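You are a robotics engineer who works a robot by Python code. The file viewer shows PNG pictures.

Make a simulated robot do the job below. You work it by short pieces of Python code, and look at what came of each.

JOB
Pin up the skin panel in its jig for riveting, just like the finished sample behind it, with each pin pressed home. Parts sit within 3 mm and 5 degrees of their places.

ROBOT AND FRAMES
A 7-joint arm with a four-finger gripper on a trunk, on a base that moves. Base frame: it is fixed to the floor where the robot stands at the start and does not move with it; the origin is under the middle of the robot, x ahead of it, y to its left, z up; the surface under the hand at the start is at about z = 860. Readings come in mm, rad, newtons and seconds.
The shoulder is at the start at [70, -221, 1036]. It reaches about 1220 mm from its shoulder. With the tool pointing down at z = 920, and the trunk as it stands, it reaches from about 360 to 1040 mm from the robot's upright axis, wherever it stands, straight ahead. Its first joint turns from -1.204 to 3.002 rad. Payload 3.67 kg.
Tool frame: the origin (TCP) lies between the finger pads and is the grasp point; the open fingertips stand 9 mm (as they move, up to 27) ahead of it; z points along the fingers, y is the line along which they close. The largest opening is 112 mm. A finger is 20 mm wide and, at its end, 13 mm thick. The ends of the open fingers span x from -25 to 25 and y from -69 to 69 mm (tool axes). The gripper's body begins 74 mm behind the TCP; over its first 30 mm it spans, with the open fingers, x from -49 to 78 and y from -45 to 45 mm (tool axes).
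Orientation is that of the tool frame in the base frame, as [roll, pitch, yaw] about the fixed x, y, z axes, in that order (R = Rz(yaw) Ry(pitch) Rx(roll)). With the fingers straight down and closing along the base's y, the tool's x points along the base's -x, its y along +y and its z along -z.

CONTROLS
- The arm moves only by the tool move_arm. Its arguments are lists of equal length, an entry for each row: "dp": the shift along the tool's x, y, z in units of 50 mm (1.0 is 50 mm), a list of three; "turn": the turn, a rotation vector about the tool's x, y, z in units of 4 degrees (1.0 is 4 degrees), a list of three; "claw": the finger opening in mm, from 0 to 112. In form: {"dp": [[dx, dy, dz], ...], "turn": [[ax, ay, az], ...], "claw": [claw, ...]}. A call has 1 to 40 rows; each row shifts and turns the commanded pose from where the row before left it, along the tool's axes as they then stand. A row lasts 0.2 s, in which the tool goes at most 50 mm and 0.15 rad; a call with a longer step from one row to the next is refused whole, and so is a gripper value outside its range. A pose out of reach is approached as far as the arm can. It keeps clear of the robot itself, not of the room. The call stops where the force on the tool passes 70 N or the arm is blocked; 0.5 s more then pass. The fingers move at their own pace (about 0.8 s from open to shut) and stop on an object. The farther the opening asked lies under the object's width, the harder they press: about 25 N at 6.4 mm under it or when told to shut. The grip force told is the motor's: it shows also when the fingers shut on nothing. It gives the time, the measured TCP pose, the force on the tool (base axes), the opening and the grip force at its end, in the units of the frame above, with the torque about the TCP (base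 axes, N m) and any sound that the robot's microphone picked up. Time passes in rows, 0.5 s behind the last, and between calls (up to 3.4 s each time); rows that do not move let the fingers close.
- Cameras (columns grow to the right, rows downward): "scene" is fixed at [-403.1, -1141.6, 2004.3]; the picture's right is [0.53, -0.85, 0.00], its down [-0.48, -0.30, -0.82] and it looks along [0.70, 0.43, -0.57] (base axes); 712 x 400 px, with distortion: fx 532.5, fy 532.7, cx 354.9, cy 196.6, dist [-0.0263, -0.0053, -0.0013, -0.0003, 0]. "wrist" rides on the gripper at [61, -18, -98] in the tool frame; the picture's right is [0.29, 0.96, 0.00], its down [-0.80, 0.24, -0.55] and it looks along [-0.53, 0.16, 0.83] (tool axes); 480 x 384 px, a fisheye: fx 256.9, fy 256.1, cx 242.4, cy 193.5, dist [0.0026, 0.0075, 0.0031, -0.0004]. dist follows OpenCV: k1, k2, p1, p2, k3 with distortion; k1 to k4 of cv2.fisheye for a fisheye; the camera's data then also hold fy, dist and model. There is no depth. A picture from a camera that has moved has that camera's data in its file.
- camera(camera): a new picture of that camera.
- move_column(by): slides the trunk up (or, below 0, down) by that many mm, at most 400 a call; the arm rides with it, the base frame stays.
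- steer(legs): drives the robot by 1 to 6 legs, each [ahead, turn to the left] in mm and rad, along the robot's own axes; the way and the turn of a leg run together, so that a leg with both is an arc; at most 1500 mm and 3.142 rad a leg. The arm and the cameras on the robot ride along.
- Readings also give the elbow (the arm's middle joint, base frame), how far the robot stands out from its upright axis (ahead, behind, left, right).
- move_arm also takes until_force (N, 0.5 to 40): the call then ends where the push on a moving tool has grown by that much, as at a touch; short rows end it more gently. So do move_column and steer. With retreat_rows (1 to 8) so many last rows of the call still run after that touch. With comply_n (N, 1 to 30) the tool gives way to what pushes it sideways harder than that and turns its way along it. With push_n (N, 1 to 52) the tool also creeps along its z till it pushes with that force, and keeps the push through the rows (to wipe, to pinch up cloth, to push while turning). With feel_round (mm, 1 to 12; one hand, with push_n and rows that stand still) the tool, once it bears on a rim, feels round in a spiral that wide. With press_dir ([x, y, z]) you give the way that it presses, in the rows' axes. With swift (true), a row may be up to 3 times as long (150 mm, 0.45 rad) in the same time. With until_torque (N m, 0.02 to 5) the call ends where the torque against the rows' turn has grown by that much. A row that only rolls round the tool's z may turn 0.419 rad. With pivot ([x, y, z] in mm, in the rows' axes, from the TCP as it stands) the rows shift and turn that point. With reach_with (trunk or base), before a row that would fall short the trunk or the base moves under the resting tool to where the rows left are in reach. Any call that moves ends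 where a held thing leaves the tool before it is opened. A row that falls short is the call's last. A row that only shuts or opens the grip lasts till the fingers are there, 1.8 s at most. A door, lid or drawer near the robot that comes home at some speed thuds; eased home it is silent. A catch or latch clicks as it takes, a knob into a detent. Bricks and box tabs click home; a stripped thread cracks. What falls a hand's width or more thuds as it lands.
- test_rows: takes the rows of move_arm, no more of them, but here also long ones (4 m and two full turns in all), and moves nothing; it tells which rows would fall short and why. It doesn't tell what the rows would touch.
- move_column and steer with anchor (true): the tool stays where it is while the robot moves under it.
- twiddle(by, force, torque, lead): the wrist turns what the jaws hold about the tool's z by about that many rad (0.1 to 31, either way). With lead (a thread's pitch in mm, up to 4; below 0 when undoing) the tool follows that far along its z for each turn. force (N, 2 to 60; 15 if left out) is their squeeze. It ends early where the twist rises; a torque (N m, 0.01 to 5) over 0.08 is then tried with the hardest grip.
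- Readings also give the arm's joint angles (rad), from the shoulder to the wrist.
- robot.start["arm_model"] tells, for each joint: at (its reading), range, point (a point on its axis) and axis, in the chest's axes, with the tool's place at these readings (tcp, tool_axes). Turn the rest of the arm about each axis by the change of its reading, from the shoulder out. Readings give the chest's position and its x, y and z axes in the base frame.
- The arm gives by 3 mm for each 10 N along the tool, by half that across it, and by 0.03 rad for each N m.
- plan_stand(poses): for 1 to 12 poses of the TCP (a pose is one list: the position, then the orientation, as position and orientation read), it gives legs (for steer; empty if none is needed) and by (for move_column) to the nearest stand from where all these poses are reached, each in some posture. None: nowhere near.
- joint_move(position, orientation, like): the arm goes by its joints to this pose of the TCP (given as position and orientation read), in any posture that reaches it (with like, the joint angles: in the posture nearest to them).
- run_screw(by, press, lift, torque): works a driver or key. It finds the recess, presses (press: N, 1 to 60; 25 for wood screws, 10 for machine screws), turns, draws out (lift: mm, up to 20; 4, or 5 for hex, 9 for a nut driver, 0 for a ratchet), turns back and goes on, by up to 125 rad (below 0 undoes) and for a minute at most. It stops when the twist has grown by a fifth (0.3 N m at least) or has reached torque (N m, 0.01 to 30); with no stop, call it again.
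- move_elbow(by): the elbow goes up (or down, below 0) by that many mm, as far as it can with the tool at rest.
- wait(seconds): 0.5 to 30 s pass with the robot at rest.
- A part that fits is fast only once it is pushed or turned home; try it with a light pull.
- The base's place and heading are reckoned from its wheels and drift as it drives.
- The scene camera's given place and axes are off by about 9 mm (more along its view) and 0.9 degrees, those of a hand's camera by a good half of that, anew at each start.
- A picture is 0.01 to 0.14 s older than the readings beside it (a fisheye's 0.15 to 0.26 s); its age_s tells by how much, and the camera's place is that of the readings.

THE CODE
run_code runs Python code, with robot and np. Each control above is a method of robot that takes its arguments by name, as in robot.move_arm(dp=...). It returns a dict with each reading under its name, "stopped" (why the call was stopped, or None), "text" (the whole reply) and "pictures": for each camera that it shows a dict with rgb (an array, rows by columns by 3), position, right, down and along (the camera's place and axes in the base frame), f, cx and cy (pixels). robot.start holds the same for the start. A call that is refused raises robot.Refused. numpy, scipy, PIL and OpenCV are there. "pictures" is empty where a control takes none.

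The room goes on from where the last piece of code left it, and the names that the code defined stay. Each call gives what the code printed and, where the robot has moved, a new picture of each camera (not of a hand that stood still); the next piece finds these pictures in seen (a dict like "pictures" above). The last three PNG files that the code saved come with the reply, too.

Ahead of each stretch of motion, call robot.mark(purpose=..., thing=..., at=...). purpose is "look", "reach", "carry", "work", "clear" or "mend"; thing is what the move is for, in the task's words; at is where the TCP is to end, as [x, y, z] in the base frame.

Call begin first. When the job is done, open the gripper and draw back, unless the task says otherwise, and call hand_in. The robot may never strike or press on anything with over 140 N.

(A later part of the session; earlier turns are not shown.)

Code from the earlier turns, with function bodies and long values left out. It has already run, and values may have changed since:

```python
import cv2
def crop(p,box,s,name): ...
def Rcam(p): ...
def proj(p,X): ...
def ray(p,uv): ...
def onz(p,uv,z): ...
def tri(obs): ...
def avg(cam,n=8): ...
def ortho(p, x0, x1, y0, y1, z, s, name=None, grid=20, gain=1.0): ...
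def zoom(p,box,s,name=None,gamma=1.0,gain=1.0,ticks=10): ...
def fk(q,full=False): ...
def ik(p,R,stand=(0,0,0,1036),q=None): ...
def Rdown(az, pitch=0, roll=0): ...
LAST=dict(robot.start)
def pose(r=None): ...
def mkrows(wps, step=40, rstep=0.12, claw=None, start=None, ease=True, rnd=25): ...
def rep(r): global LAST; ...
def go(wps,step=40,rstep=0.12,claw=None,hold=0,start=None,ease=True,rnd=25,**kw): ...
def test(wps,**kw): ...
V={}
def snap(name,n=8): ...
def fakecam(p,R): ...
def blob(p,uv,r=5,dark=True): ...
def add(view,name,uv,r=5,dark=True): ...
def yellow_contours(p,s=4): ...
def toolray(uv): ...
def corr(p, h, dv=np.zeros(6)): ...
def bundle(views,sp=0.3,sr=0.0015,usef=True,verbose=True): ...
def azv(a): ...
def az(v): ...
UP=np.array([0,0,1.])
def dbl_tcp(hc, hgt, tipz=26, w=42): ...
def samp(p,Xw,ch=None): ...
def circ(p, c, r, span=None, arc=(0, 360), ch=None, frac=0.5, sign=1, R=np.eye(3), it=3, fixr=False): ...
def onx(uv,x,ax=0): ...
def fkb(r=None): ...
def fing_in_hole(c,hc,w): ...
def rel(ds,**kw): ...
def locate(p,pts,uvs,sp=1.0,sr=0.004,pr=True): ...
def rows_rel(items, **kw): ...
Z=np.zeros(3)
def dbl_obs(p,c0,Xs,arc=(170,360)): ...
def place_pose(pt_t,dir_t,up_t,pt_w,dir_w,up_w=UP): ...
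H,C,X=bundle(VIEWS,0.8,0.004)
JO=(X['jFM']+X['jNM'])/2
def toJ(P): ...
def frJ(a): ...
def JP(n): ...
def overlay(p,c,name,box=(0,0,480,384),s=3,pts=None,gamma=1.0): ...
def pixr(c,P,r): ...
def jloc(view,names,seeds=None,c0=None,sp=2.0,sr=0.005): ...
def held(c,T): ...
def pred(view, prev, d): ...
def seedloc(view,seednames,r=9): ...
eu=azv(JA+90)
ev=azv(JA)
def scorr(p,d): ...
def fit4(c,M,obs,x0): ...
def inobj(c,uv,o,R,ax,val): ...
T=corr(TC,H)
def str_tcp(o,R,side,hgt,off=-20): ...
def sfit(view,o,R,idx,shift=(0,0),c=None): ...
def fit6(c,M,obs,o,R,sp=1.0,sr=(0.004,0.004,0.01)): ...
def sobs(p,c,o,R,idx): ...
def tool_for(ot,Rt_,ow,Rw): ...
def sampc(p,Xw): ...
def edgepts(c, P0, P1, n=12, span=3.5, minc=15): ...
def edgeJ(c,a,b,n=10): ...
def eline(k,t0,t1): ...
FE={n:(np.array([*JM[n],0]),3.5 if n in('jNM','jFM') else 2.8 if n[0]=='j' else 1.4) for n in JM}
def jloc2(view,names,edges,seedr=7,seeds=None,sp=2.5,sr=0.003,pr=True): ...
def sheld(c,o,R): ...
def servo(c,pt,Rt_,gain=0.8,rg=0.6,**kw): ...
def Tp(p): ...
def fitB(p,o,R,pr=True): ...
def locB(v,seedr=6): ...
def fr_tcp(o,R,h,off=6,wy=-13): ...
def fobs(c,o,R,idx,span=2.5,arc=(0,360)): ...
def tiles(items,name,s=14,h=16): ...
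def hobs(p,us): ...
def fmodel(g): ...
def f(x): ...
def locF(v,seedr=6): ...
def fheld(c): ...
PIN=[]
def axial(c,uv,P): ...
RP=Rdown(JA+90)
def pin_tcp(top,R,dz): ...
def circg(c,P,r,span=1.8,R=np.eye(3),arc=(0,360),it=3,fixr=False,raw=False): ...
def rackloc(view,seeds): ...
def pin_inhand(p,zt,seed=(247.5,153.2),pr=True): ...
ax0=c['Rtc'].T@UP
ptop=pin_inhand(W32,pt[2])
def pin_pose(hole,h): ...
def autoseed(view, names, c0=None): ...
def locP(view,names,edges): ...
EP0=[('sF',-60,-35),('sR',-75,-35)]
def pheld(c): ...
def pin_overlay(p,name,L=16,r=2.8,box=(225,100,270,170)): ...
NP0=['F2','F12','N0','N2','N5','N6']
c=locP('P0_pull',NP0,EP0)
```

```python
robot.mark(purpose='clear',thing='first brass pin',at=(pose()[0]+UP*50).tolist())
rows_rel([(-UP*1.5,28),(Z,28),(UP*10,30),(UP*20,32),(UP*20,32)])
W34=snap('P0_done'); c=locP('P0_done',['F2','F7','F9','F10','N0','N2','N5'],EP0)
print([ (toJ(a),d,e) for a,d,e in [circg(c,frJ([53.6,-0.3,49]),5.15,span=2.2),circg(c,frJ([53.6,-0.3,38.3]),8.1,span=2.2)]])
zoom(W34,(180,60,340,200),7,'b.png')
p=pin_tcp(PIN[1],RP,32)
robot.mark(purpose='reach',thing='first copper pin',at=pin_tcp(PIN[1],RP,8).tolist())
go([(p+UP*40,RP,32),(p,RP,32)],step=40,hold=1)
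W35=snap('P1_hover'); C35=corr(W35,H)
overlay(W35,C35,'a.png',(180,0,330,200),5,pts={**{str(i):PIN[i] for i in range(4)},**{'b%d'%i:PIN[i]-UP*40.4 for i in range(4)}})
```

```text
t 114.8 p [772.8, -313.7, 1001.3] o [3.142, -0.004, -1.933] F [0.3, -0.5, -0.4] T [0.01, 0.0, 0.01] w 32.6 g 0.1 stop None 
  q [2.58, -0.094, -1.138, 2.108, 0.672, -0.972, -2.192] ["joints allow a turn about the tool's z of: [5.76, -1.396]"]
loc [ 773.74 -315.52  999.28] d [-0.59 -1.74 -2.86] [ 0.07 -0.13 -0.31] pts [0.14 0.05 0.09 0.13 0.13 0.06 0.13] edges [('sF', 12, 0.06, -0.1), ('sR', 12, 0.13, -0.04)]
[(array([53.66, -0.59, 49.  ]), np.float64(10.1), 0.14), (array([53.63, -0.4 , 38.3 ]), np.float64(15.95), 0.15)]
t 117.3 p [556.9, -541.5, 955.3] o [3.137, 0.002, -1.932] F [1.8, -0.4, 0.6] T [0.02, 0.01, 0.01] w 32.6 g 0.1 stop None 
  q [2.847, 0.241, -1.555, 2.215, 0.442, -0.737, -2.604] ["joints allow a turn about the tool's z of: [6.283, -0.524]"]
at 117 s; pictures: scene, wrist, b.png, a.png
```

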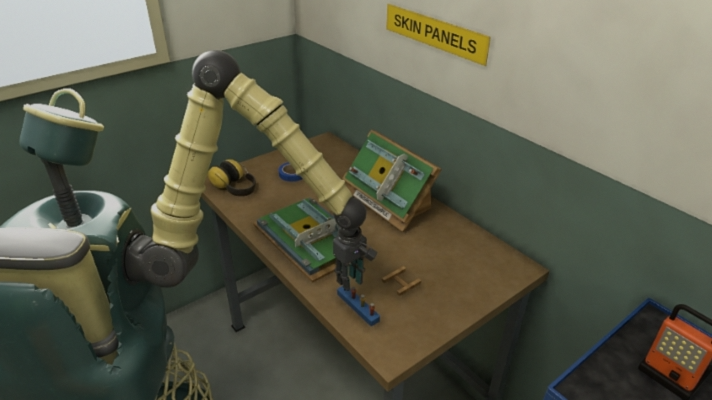

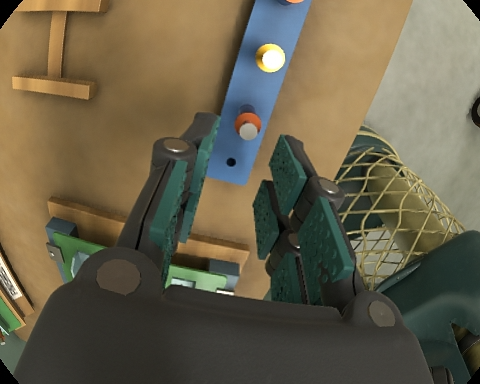

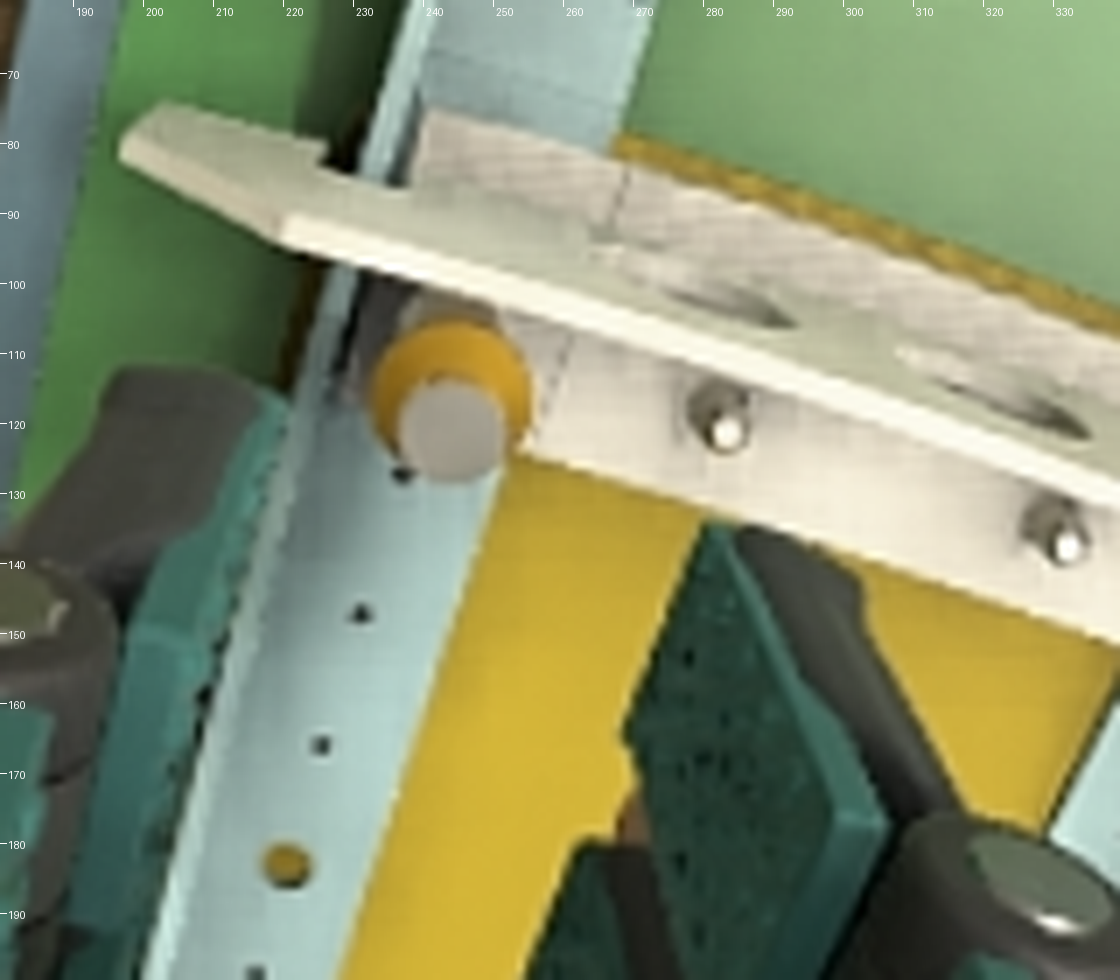

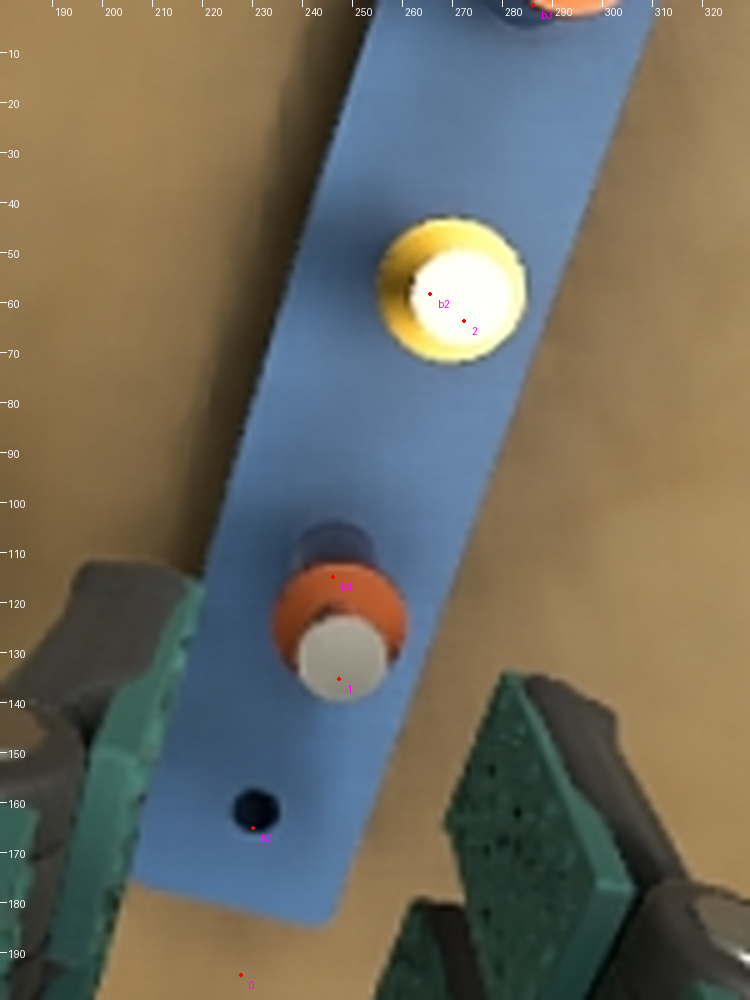

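```python
def rackloc2(view,k):
    # k: the pin between the fingers; uses its button, the next pin's collar and the empty holes
    p=V[view]; c=corr(p,H); best=None; a=np.arange(-4,4.1,0.5); an=np.linspace(0,2*np.pi,24,endpoint=False); D=np.stack([np.cos(an),np.sin(an),0*an],-1)
    G=np.array([[x,y,0] for x in a for y in a])
    sc=np.minimum(np.linalg.norm(sampc(c,PIN[k]+G[:,None]+D*4.5)-sampc(c,PIN[k]+G[:,None]+D*5.7),axis=2),60).sum(1)
    g=G[sc.argmax()]; pts=[];uv=[]
    cc,d,e=circg(c,PIN[k]+g,5.1,1.2); pts.append(PIN[k]);uv.append(proj(c,cc)); print('  button',d,e)
    if k<3:
        cc,d,e=circg(c,PIN[k+1]+g-UP*10.7,8.1,2.0,arc=(-110,110),fixr=True); pts.append(PIN[k+1]-UP*10.7);uv.append(proj(c,cc)); print('  collar',d,e)
    for j in range(max(0,k-2),k):
        P=PIN[j]-UP*40.4; u=proj(c,P+g)
        if p['width']>24 and np.linalg.norm(u-uv[0])>21: pts.append(P); uv.append(blob(p,u,7.5))
    c=locate(p,pts,uv,2.5,0.003); C[view]=c; return c
def take_pin(k,zt):
    global ptop,ax0
    c=rackloc2('P%d_hover'%k,k)
    p=pin_tcp(PIN[k],RPk,zt)
    go([(p+UP*14,RPk,30),(p,RPk,26)],step=8,rnd=3,start=(c['tcpc'],c['Rtc']))
    snap('P%d_low'%k); c=rackloc2('P%d_low'%k,k)
    pt=c['Rtc'].T@(PIN[k]-c['tcpc']); print('pin in tool',pt); return c,pt
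RPk=RP
c,pt=take_pin(1,8.8)
zoom(V['P1_low'],(180,0,330,220),5,'a.png')
```

```text
button 10.12 0.09
  collar 16.2 0.07
loc [ 557.92 -540.77  955.77] d [0.44 2.21 0.65] [ 0.13 -0.04 -0.27] res [0.38 0.35 0.28]
t 118.8 p [554.7, -545.9, 930.2] o [3.141, -0.001, -1.93] F [-0.4, 0.0, 0.5] T [-0.03, 0.01, 0.01] w 26.2 g 0.0 stop None 
  q [2.862, 0.286, -1.541, 2.227, 0.445, -0.668, -2.611] ["joints allow a turn about the tool's z of: [6.283, -0.524]"]
  button 10.17 0.05
  collar 16.2 0.05
loc [ 555.69 -545.24  930.27] d [0.93 1.09 0.96] [ 0.24 -0.06 -0.27] res [0.46 0.32 0.4 ]
pin in tool [13.21  0.14  8.52]
at 119 s; pictures: scene, wrist, a.png
```

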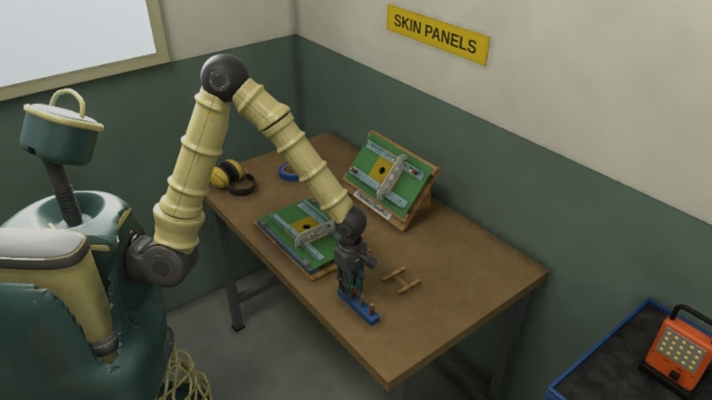

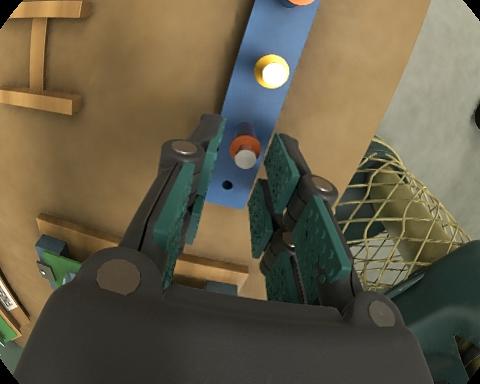

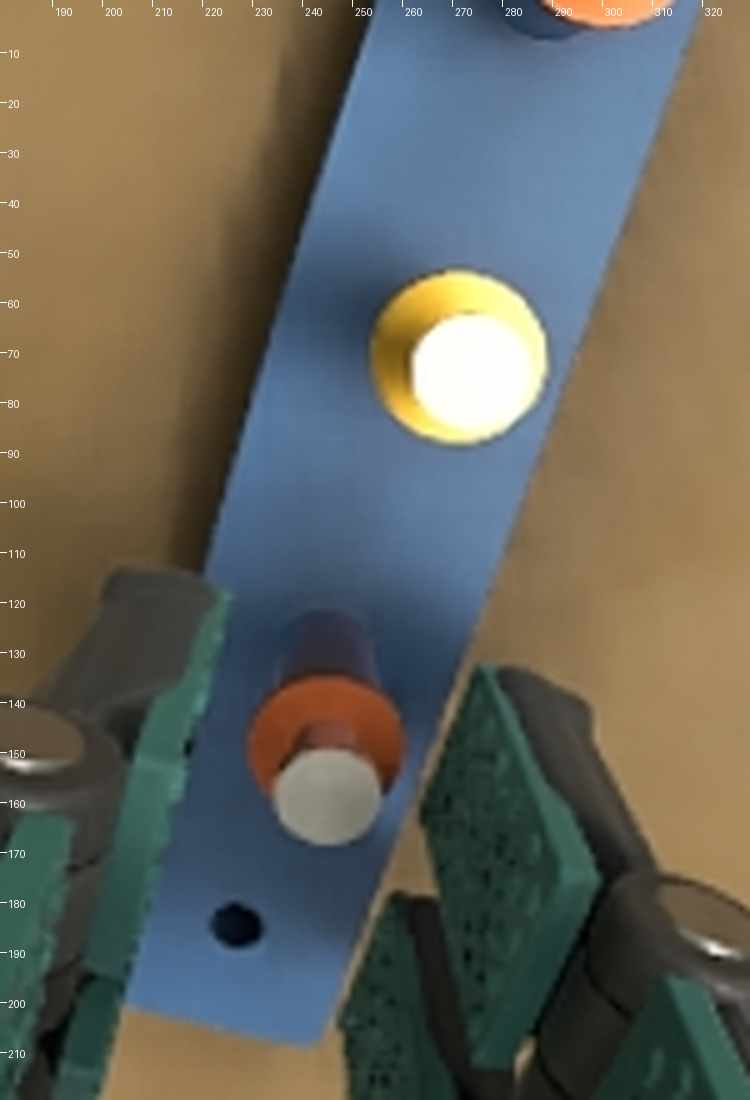

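```python
def grip_pin(k,c,pt,thing,at,shift=(0,0,0)):
    global ptop,ax0
    rows_rel([(c['Rtc']@(np.array([0,(pt[1]-0.4)*0.7,0])+shift),22),(Z,0),(Z,0)])
    snap('P%d_grip'%k); c=rackloc2('P%d_grip'%k,k)
    pt=c['Rtc'].T@(PIN[k]-c['tcpc']); ax0=c['Rtc'].T@UP; print(pt,ax0.round(4).tolist())
    assert 14<LAST['width']<17.5 and LAST['grip_force']>15
    robot.mark(purpose='carry',thing=thing,at=list(map(float,at)))
    rel([UP*30],step=4.5,until_force=12); assert LAST['stopped'] is None
    sd=proj(T,pt); pin_inhand(V['P%d_grip'%k],pt[2],sd); ptop=pin_inhand(snap('P%d_lift'%k),pt[2],sd)
grip_pin(1,c,pt,'first copper pin',frJ([-53.7,171,52]),shift=(0,0,-0.5))
pin_overlay(V['P1_lift'],'b.png',L=12,r=2.3)
hNL=np.array([-54.3,157.45,3])
p,R=pin_pose(hNL,24); p0=pose()[0]
wp=[(frJ([-66,-190,118]),R),(frJ([-62,-60,138]),R),(frJ([-58,70,138]),R),(p+UP*25,R),(p,R)]
test(wp,step=35)
go(wp,step=35,rnd=14,hold=1)
W36=snap('P1_over')
overlay(W36,corr(W36,H),'a.png',pts={n:frJ(FE[n][0]) for n in FE if n[0] in 'FNd'})
```

```text
t 120.0 p [555.3, -546.3, 929.7] o [3.139, -0.001, -1.923] F [-0.5, -0.6, -0.2] T [0.0, 0.04, -0.01] w 16.1 g 24.2 stop None 
  q [2.854, 0.283, -1.543, 2.227, 0.456, -0.675, -2.628] ['mean force: [-0.23, 0.14, 0.21]', "joints allow a turn about the tool's z of: [6.283, -0.524]"]
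  button 10.02 0.06
  collar 16.2 0.09
loc [ 555.76 -544.18  928.71] d [ 0.18  2.   -0.26] [-0.01  0.07 -0.25] res [0.33 0.32]
[14.19 -0.07  7.03] [0.0012, 0.0016, -1.0]
t 122.0 p [556.4, -545.5, 961.1] o [3.139, -0.001, -1.923] F [-0.4, 0.9, -0.5] T [0.01, 0.0, 0.0] w 16.1 g 24.1 stop None 
  q [2.854, 0.236, -1.56, 2.21, 0.428, -0.74, -2.606] ["joints allow a turn about the tool's z of: [6.283, -0.524]"]
  pin top [14.19  0.08  7.03] 9.99 0.05 collar [14.05  0.05 17.73] 0.06
  pin top [14.17  0.08  7.03] 9.98 0.05 collar [14.08  0.24 17.73] 0.09
16 every row is in reach
t 126.3 p [728.4, -132.7, 967.8] o [-3.14, -0.003, -1.938] F [-0.7, -0.6, -0.9] T [0.01, -0.01, -0.02] w 16.1 g 24.9 stop None 
  q [2.777, -0.236, -0.712, 2.304, 0.588, -0.787, -1.784] ["joints allow a turn about the tool's z of: [0.0, -1.571]"]
at 126 s; pictures: scene, wrist, b.png, a.png
```

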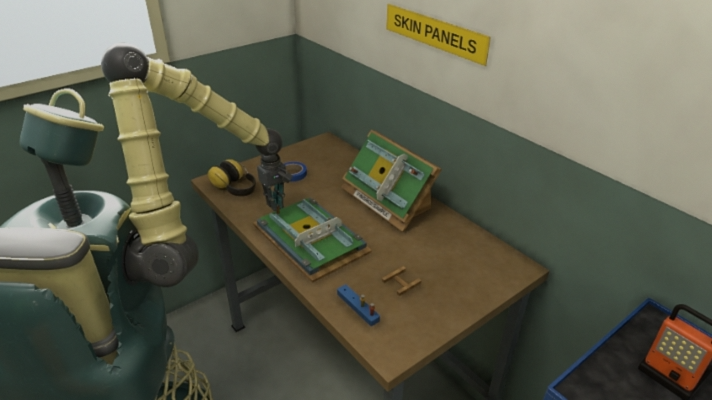

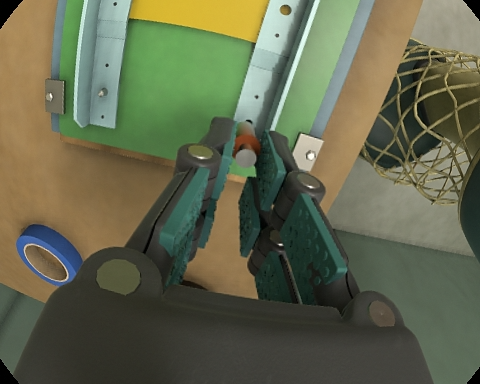

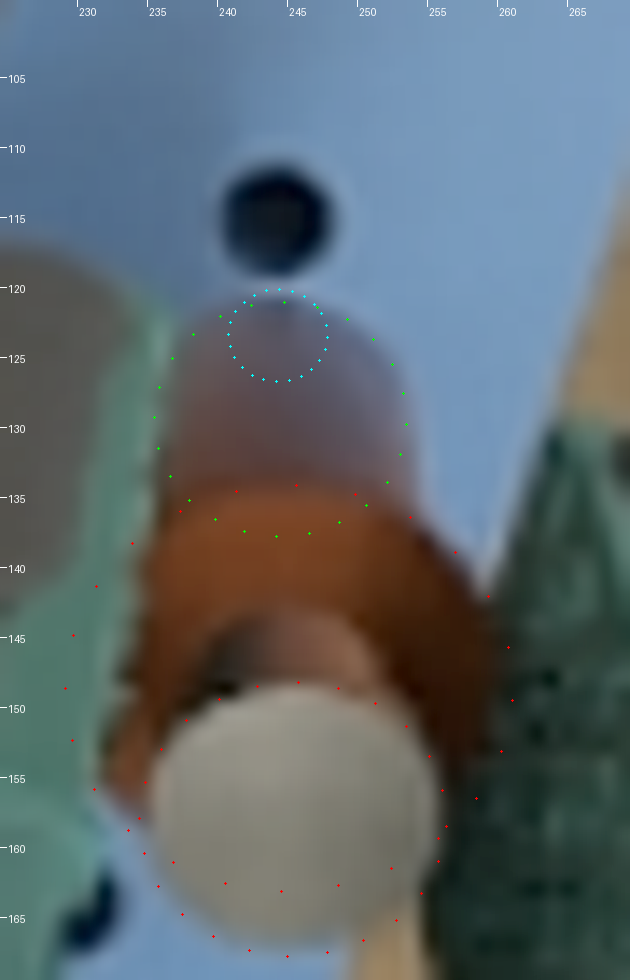

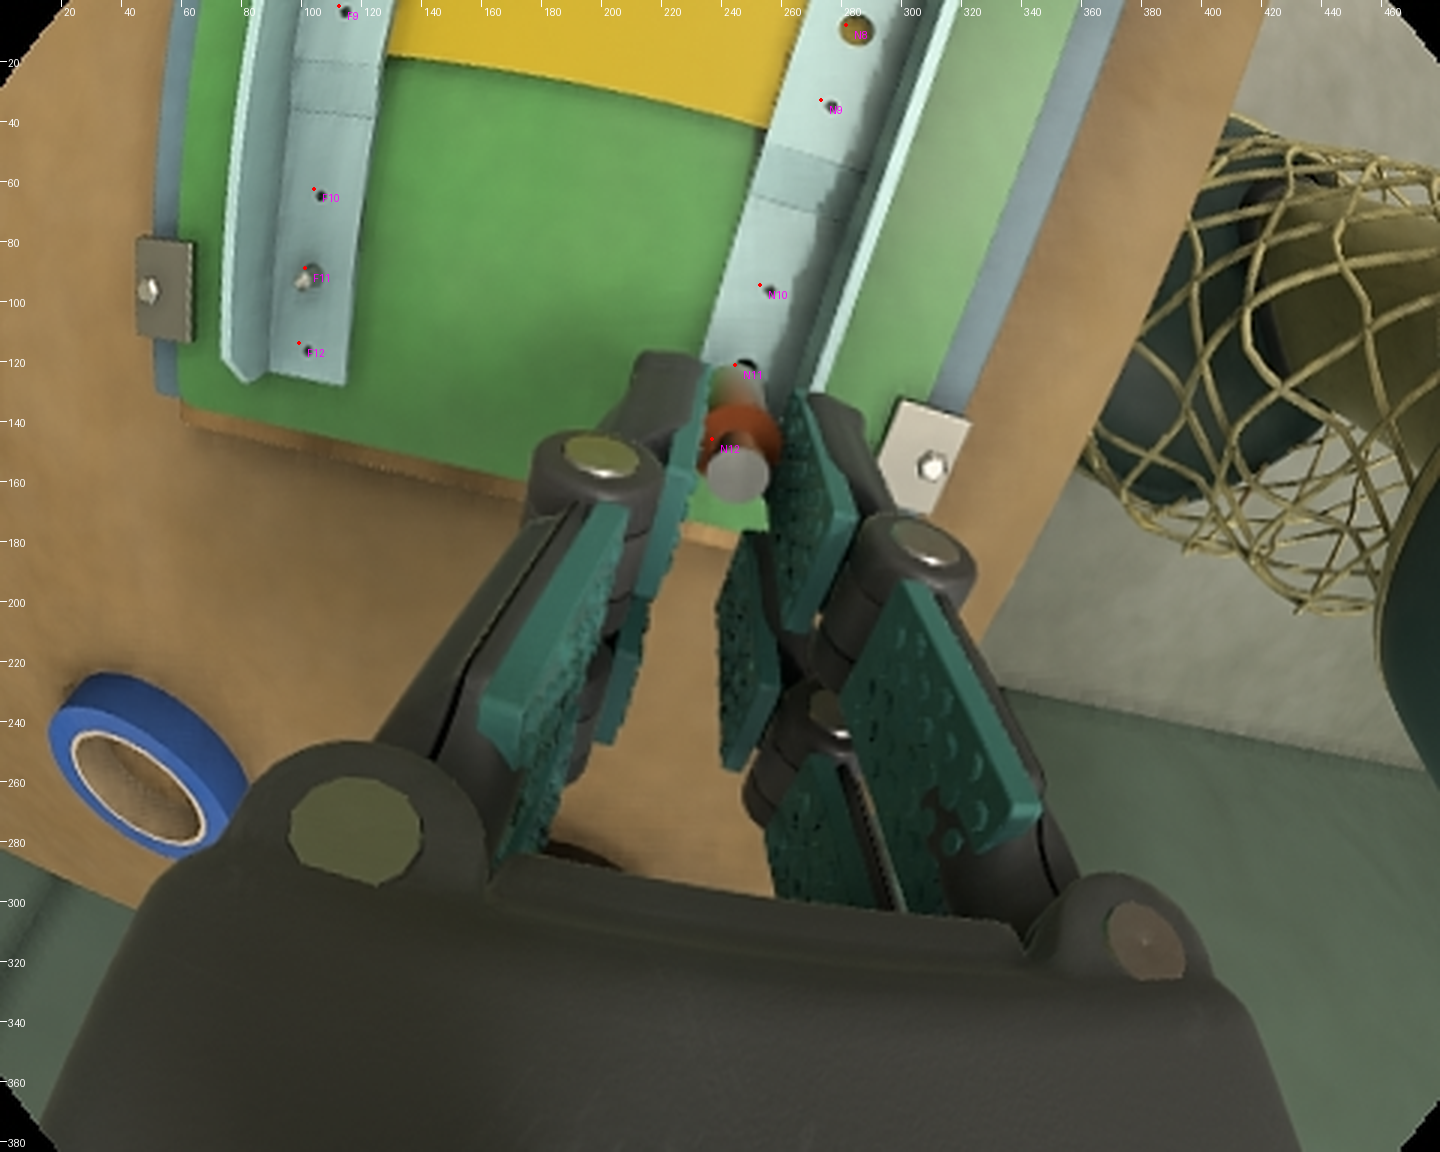

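```python
def track(va,vb,k,pr=True):
    # pose of view vb from the located view va, by following fixed spots of known height
    ca=C[va]; pb=V[vb]; cb=corr(pb,H)
    P=[frJ(FE['F0'][0]),frJ(FE['F1'][0])]+list(ANCH)+([PIN[k+1]-UP*5] if k<3 else [])
    P=np.array(P); ua=proj(ca,P); ok=(ua[:,0]>9)&(ua[:,0]<470)&(ua[:,1]>9)&(ua[:,1]<262)&((ua[:,0]<112)|(ua[:,1]<105)); P=P[ok]; ua=ua[ok]
    g=lambda p:cv2.cvtColor(p['rgb'],cv2.COLOR_RGB2GRAY)
    ub,st_,er=cv2.calcOpticalFlowPyrLK(g(V[va]),g(pb),ua.astype(np.float32)[:,None],None,winSize=(15,15),maxLevel=1)
    return P,ub[:,0].astype(float)
c=C['P1_low']
ANCH=[onz(c,u,872) for u in [(72,97),(72,113),(30,90),(43,92),(32,19),(46,17),(81,17)]]+[onz(c,(40,215),872),onz(c,(47,273),899),onz(c,(43,237),890)]
P,ub=track('P1_low','P1_grip',1); P=P[:-1]; ub=ub[:-1]
cg=corr(V['P1_grip'],H); cl=circg(c,PIN[2]-UP*10.7,8.1,1.2,fixr=True)[0]; ug=proj(C['P1_grip'],circg(C['P1_grip'],PIN[2]-UP*10.7,8.1,1.2,fixr=True)[0])
cg=locate(V['P1_grip'],np.vstack([P,cl]),np.vstack([ub,ug]),3,0.01)
print(c['tcpc'],cg['Rtc'].T@(PIN[1]-cg['tcpc']),(cg['Rtc'].T@UP).round(4).tolist())
NP1=['N9','N10','F10','F12']; EP1=[('dL',-35,35),('sL',0,85),('sN',70,140)]
c=locP('P1_over',NP1,EP1)
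for z in (7.03,8.5,9.5):
    ptop=pin_inhand(W36,z,(245.4,157.8)); print(pheld(c))
```

```text
loc [ 556.   -544.51  931.81] d [0.42 1.67 2.84] [ 0.08  0.02 -0.3 ] res [0.15 0.09 0.08 0.03 0.02 0.11 0.16 0.07 0.13 0.04]
[ 555.69 -545.24  930.27] [13.97  0.25 10.11] [-0.0006, 0.0014, -1.0]
loc [ 730.79 -135.05  966.88] d [ 2.52 -1.68 -0.6 ] [ 0.05 -0.   -0.41] pts [0.17 0.17 0.14 0.06] edges [('dL', 12, 0.03, -0.02), ('sL', 12, 0.04, -0.13), ('sN', 12, 0.06, -0.09)]
  pin top [14.17  0.1   7.03] 9.94 0.05 collar [14.12  0.16 17.73] 0.13
{'shoulder': array([-51.17, 155.18,  25.83]), 'tip': array([-51.08, 155.12,  10.23])}
  pin top [13.48  0.32  8.5 ] 10.07 0.05 collar [13.56  0.22 19.2 ] 0.16
{'shoulder': array([-51.37, 155.86,  24.36]), 'tip': array([-51.29, 155.8 ,   8.76])}
  pin top [13.02  0.48  9.5 ] 10.16 0.05 collar [13.22  0.39 20.2 ] 0.1
{'shoulder': array([-51.52, 156.32,  23.35]), 'tip': array([-51.44, 156.26,   7.75])}
at 126 s; pictures: none, as the robot has not moved
```

```python
ptop=pin_inhand(W36,9.8,(245.4,157.8)); ax0=np.array([0.0003,0.0015,-1.])
servo(c,*pin_pose(hNL,14),gain=0.9,rg=0.6,step=2.2,until_force=3)
snap('P1_over2'); c=locP('P1_over2',NP1,EP1); print(pheld(c)); pin_overlay(V['P1_over2'],'a.png',L=10,r=2.3)
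```

```text
pin top [12.88  0.52  9.8 ] 10.19 0.05 collar [13.12  0.42 20.5 ] 0.13
t 127.6 p [728.8, -130.6, 961.3] o [-3.14, -0.004, -1.932] F [-0.5, -0.5, 1.1] T [-0.01, 0.0, 0.0] w 16.1 g 25.1 stop None 
  q [2.77, -0.23, -0.707, 2.311, 0.599, -0.773, -1.798] ["joints allow a turn about the tool's z of: [0.0, -1.745]"]
loc [ 730.7  -133.8   960.61] d [ 1.73 -1.76 -0.55] [-0.01  0.03 -0.38] pts [0.08 0.08 0.09 0.1 ] edges [('dL', 12, 0.02, -0.04), ('sL', 12, 0.03, -0.11), ('sN', 12, 0.07, -0.07)]
{'shoulder': array([-52.05, 157.62,  16.77]), 'tip': array([-51.99, 157.57,   1.17])}
at 128 s; pictures: scene, wrist, a.png
```

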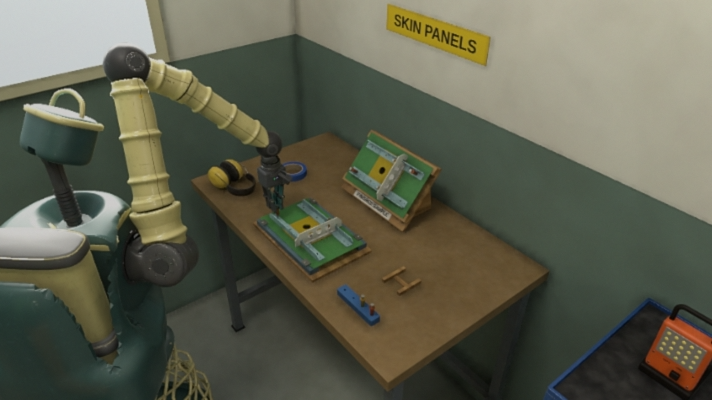

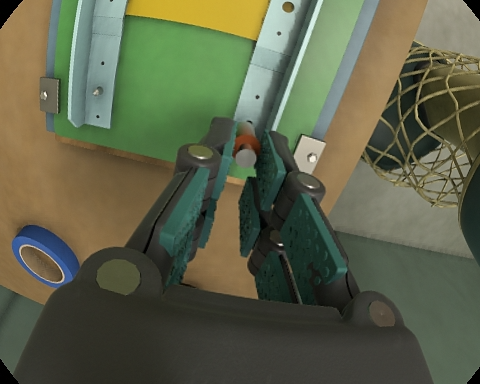

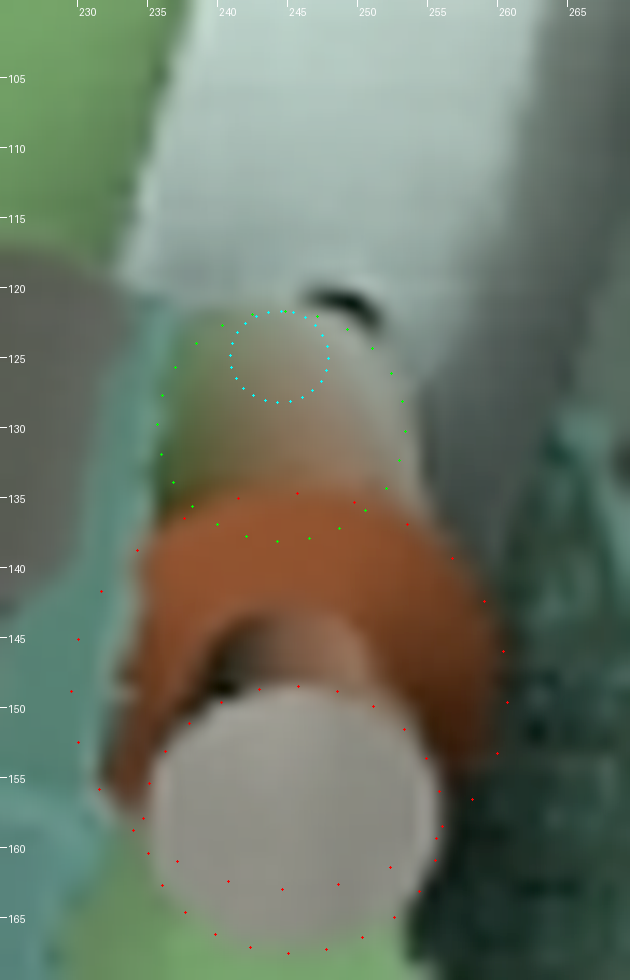

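```python
def pheld(c,L=12): return held(c,{'shoulder':ptop-ax0*40.4,'tip':ptop-ax0*(40.4+L)})
rel([-ev*2.0-eu*0.1],step=1.5,ease=False)
snap('P1_over3'); c=locP('P1_over3',NP1,EP1); pin_inhand(V['P1_over3'],9.8,(245.4,157.8)); print(pheld(c)); pin_overlay(V['P1_over3'],'a.png',L=10,r=2.3)
```

```text
t 128.1 p [726.0, -131.5, 961.1] o [-3.14, -0.006, -1.932] F [-0.3, 0.2, -0.1] T [0.05, 0.03, 0.01] w 16.1 g 24.7 stop None 
  q [2.772, -0.234, -0.703, 2.316, 0.6, -0.77, -1.798] ["joints allow a turn about the tool's z of: [0.0, -1.571]"]
loc [ 729.2 -133.6  960.3] d [ 3.94 -2.82  0.75] [ 0.01 -0.   -0.28] pts [0.14 0.16 0.07 0.06] edges [('dL', 12, 0.01, -0.03), ('sL', 12, 0.03, -0.08), ('sN', 12, 0.07, -0.08)]
  pin top [12.91  0.5   9.8 ] 10.17 0.1 collar [13.19  0.61 20.5 ] 0.15
{'shoulder': array([-53.47, 157.31,  16.44]), 'tip': array([-53.41, 157.28,   4.44])}
at 128 s; pictures: scene, wrist, a.png
```

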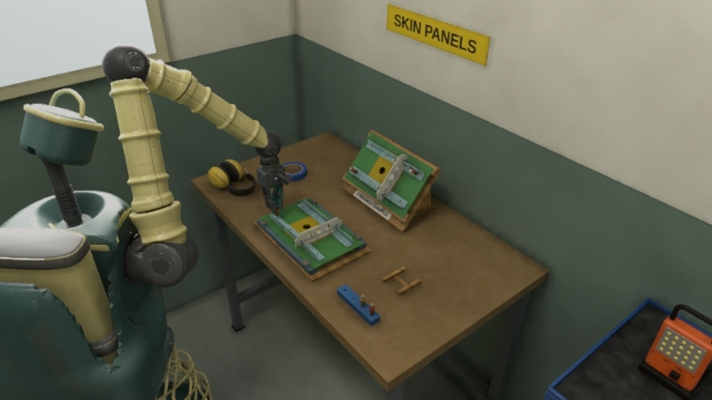

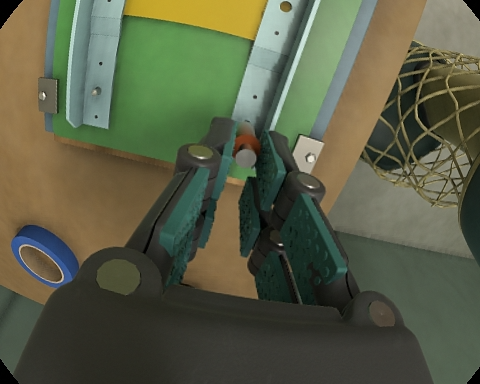

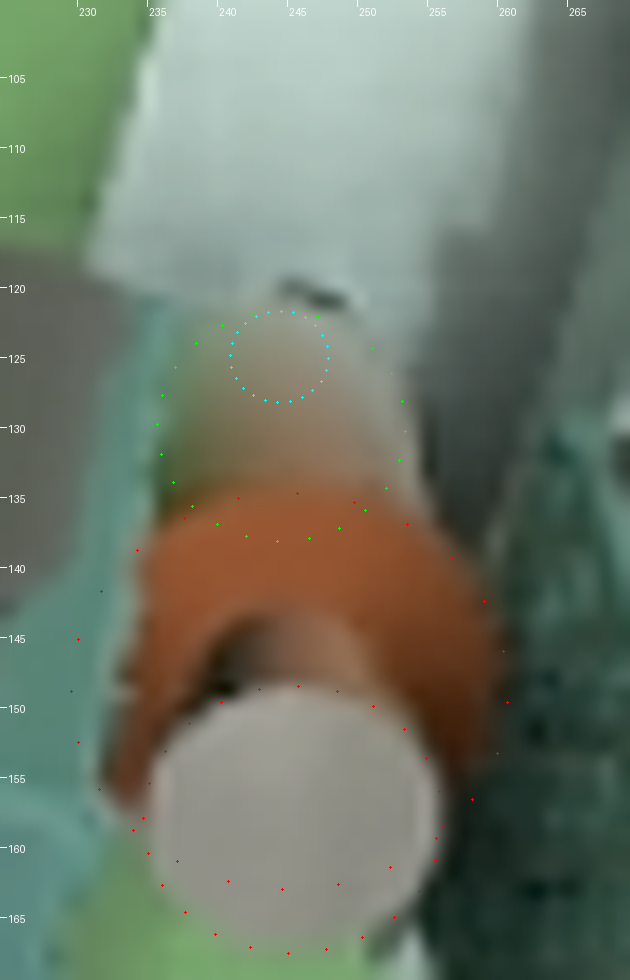

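```python
robot.mark(purpose='work',thing='first copper pin',at=pin_pose(hNL,0)[0].tolist())
rel([-ev*0.7+eu*0.1,-UP*13],step=1.5,rnd=0.2,ease=False,until_force=5)
snap('P1_in'); c=locP('P1_in',NP1,EP1); pin_inhand(V['P1_in'],9.8,(245.4,157.8)); print(pheld(c)); pin_overlay(V['P1_in'],'a.png',L=10,r=2.3)
c2=jloc2('P1_in',['F10','F12'],EP1,seeds={n:proj(c,frJ(FE[n][0])) for n in ('F10','F12')})
print([toJ(onz(c2,blob(V['P1_in'],proj(c2,frJ(FE[n][0])),5),JO[2]+FE[n][0][2]))-FE[n][0] for n in ('N9','N10')],pheld(c2))
```

```text
t 130.2 p [725.3, -130.8, 953.6] o [3.135, 0.002, -1.93] F [-0.1, -1.1, -4.0] T [0.03, -0.01, -0.01] w 16.1 g 24.3 stop stopped in row 8: the force on the tool changed by as much as was asked; the commanded pose now lies on the row's line, as far along as the tool got 
  q [2.768, -0.216, -0.695, 2.32, 0.604, -0.756, -1.801] ["joints allow a turn about the tool's z of: [0.175, -1.745]", "stopped in row 8: the force on the tool changed by as much as was asked; the commanded pose now lies on the row's line, as far along as the tool got"]
loc [ 727.68 -132.4   952.15] d [ 2.23 -1.69 -1.01] [ 0.03 -0.03 -0.35] pts [0.11 0.13 0.15 0.06] edges [('dL', 12, 0.02, -0.01), ('sL', 12, 0.04, -0.08), ('sN', 12, 0.07, -0.11)]
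  pin top [12.75  0.86  9.8 ] 10.18 0.09 collar [13.31  0.75 20.5 ] 0.17
{'shoulder': array([-55.69, 158.14,   8.23]), 'tip': array([-55.72, 158.16,  -3.77])}
loc [ 727.64 -132.42  952.15] d [ 2.2  -1.7  -1.01] [ 0.02 -0.04 -0.35] pts [0.12 0.08] edges [('dL', 12, 0.02, -0.04), ('sL', 12, 0.04, -0.09), ('sN', 12, 0.07, -0.12)]
[array([-0.08, -0.04,  0.  ]), array([ 0.06, -0.05,  0.  ])] {'shoulder': array([-55.7 , 158.11,   8.23]), 'tip': array([-55.73, 158.13,  -3.77])}
at 130 s; pictures: scene, wrist, a.png
```

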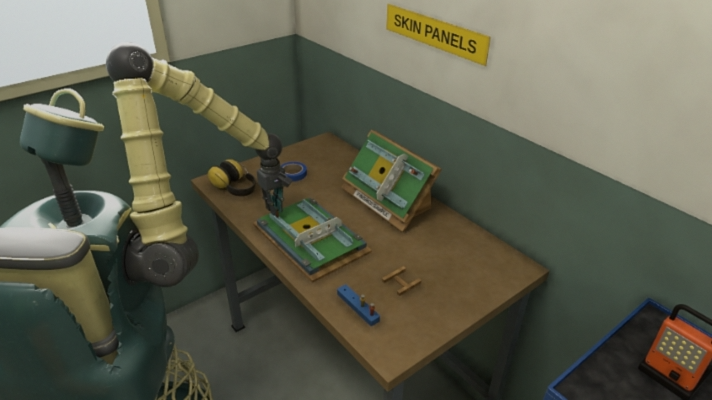

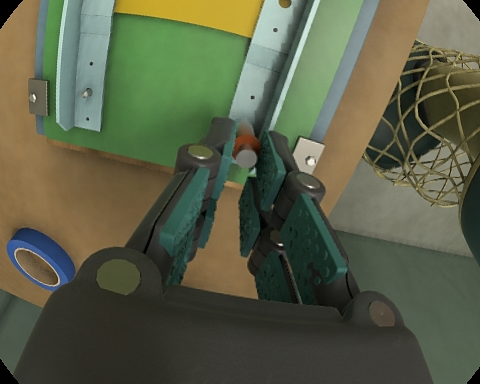

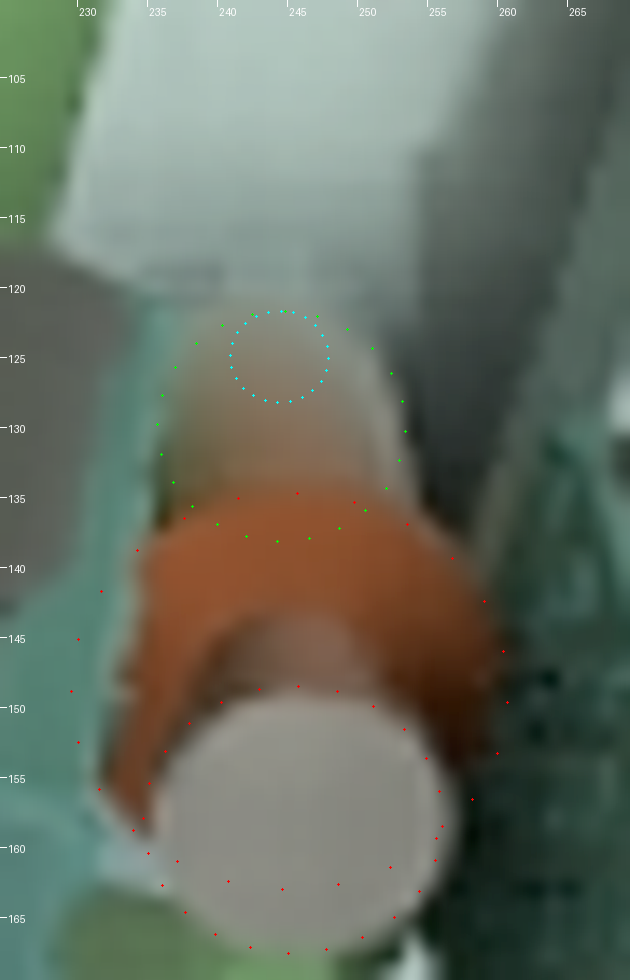

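```python
rel([ev*1.7-eu*0.6,-UP*13],step=1.5,rnd=0.2,ease=False,until_force=22)
snap('P1_in2'); c=jloc2('P1_in2',['F10','F12'],EP1,seeds={n:u for n,u in autoseed('P1_in2',NP1).items()}); pin_inhand(V['P1_in2'],9.8,(245.4,157.8)); print(pheld(c)); pin_overlay(V['P1_in2'],'a.png',L=10,r=2.3)
print([toJ(onz(c,blob(V['P1_in2'],proj(c,frJ(FE[n][0])),5),JO[2]+FE[n][0][2])) for n in ('N9','N10')])
```

```text
t 132.6 p [727.5, -129.5, 945.2] o [3.141, -0.009, -1.93] F [0.1, -1.2, 11.8] T [-0.21, 0.04, -0.02] w 16.1 g 24.9 stop None 
  q [2.754, -0.208, -0.686, 2.32, 0.606, -0.733, -1.798] ["joints allow a turn about the tool's z of: [0.175, -1.745]", 'heard: snap']
loc [ 729.43 -132.82  945.5 ] d [ 2.01 -2.59 -0.34] [-0.02  0.01 -0.41] pts [0.06 0.06] edges [('dL', 12, 0.03, -0.04), ('sL', 12, 0.03, -0.12), ('sN', 12, 0.05, -0.04)]
  pin top [12.71  0.25  9.8 ] 10.33 0.05 collar [13.13  0.49 20.5 ] 0.11
{'shoulder': array([-53.64, 157.97,   1.69]), 'tip': array([-53.6 , 157.9 , -10.31])}
[array([-54.21,  93.71,   6.02]), array([-54.21, 137.53,   3.02])]
at 133 s; pictures: scene, wrist, a.png
```

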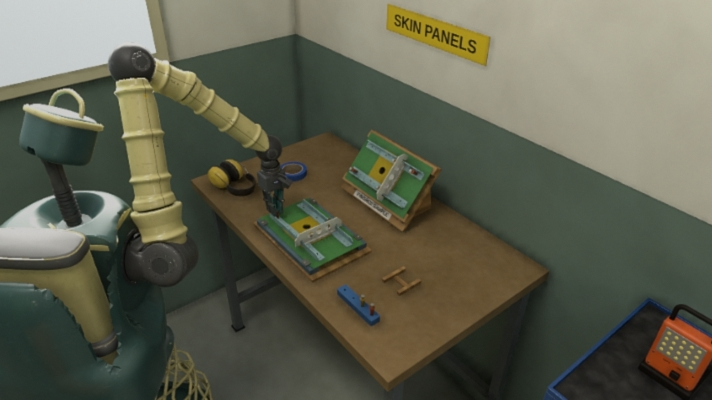

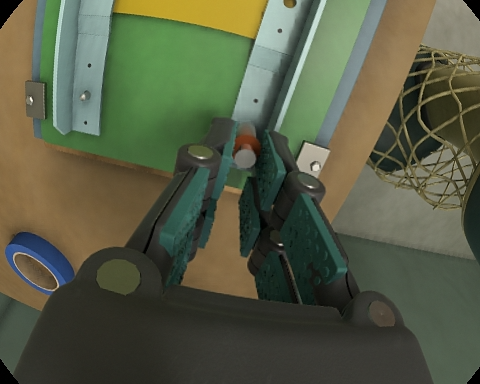

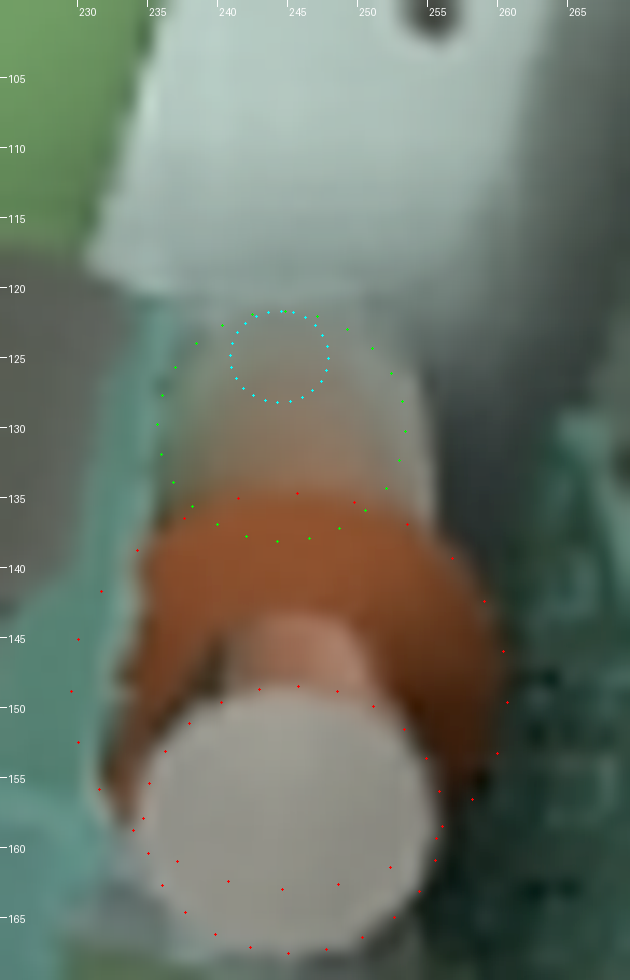

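```python
def meanF(r): 
    import re; return [float(a) for a in re.search(r'mean force: \[(.*?)\]',r['text']).group(1).split(',')]
r=rel([UP*8.8],step=2.5,ease=False,hold=2)
assert meanF(r)[2]<-3
robot.mark(purpose='clear',thing='first copper pin',at=(pose()[0]+UP*50).tolist())
rows_rel([(-UP*1.5,28),(Z,28),(UP*10,30),(UP*22,32),(UP*24,32)])
W37=snap('P1_done'); c=locP('P1_done',NP1,EP1)
print([ (toJ(a),d,e) for a,d,e in [circg(c,frJ([-53.9,157.4,43]),5.15,span=2.2),circg(c,frJ([-53.9,157.4,32.3]),8.1,span=2.2)]])
zoom(W37,(180,50,340,190),6,'b.png')
p=pin_tcp(PIN[2],RP,32)
robot.mark(purpose='reach',thing='second brass pin',at=pin_tcp(PIN[2],RP,8).tolist())
go([(frJ([-62,-40,118]),RP,32),(p+UP*35,RP,32),(p,RP,32)],step=42,hold=1)
snap('P2_hover'); c=rackloc2('P2_hover',2)
overlay(V['P2_hover'],c,'a.png',(180,0,330,230),5,pts={**{str(i):PIN[i] for i in range(4)},**{'b%d'%i:PIN[i]-UP*40.4 for i in range(4)}})
```

```text
t 133.8 p [727.4, -131.5, 945.1] o [3.136, 0.006, -1.931] F [-0.1, 1.1, -10.4] T [0.16, -0.06, 0.01] w 16.1 g 25.0 stop None 
  q [2.766, -0.199, -0.688, 2.323, 0.604, -0.735, -1.801] ['mean force: [0.0, 1.52, -9.97]', "joints allow a turn about the tool's z of: [0.175, -1.745]"]
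t 135.3 p [727.3, -132.2, 1003.8] o [-3.139, 0.0, -1.93] F [1.0, 0.8, -1.2] T [-0.01, 0.04, 0.02] w 32.5 g 0.0 stop None 
  q [2.836, -0.255, -0.719, 2.281, 0.527, -0.857, -1.74] ["joints allow a turn about the tool's z of: [0.0, -1.571]"]
loc [ 727.84 -132.53 1001.35] d [ 0.43 -1.76 -2.83] [-0.03 -0.04 -0.49] pts [0.06 0.38 0.05 0.09] edges [('dL', 12, 0.03, -0.01), ('sL', 12, 0.43, -0.03), ('sN', 12, 0.05, -0.5)]
[(array([-53.72, 156.63,  43.  ]), np.float64(10.33), 0.1), (array([-53.72, 156.73,  32.3 ]), np.float64(16.29), 0.13)]
t 138.5 p [542.1, -581.3, 953.9] o [3.137, 0.001, -1.929] F [-0.4, 0.1, -1.0] T [0.01, 0.03, 0.0] w 32.5 g 0.1 stop None 
  q [2.887, 0.298, -1.609, 2.161, 0.398, -0.737, -2.627] ["joints allow a turn about the tool's z of: [6.283, -0.524]"]
  button 9.89 0.31
  collar 16.2 0.2
loc [ 542.35 -582.14  948.57] d [ 0.01  0.15 -4.22] [ 0.98  0.72 -0.  ] res [ 3.43  1.58  6.59 10.55]
at 138 s; pictures: scene, wrist, b.png, a.png
```

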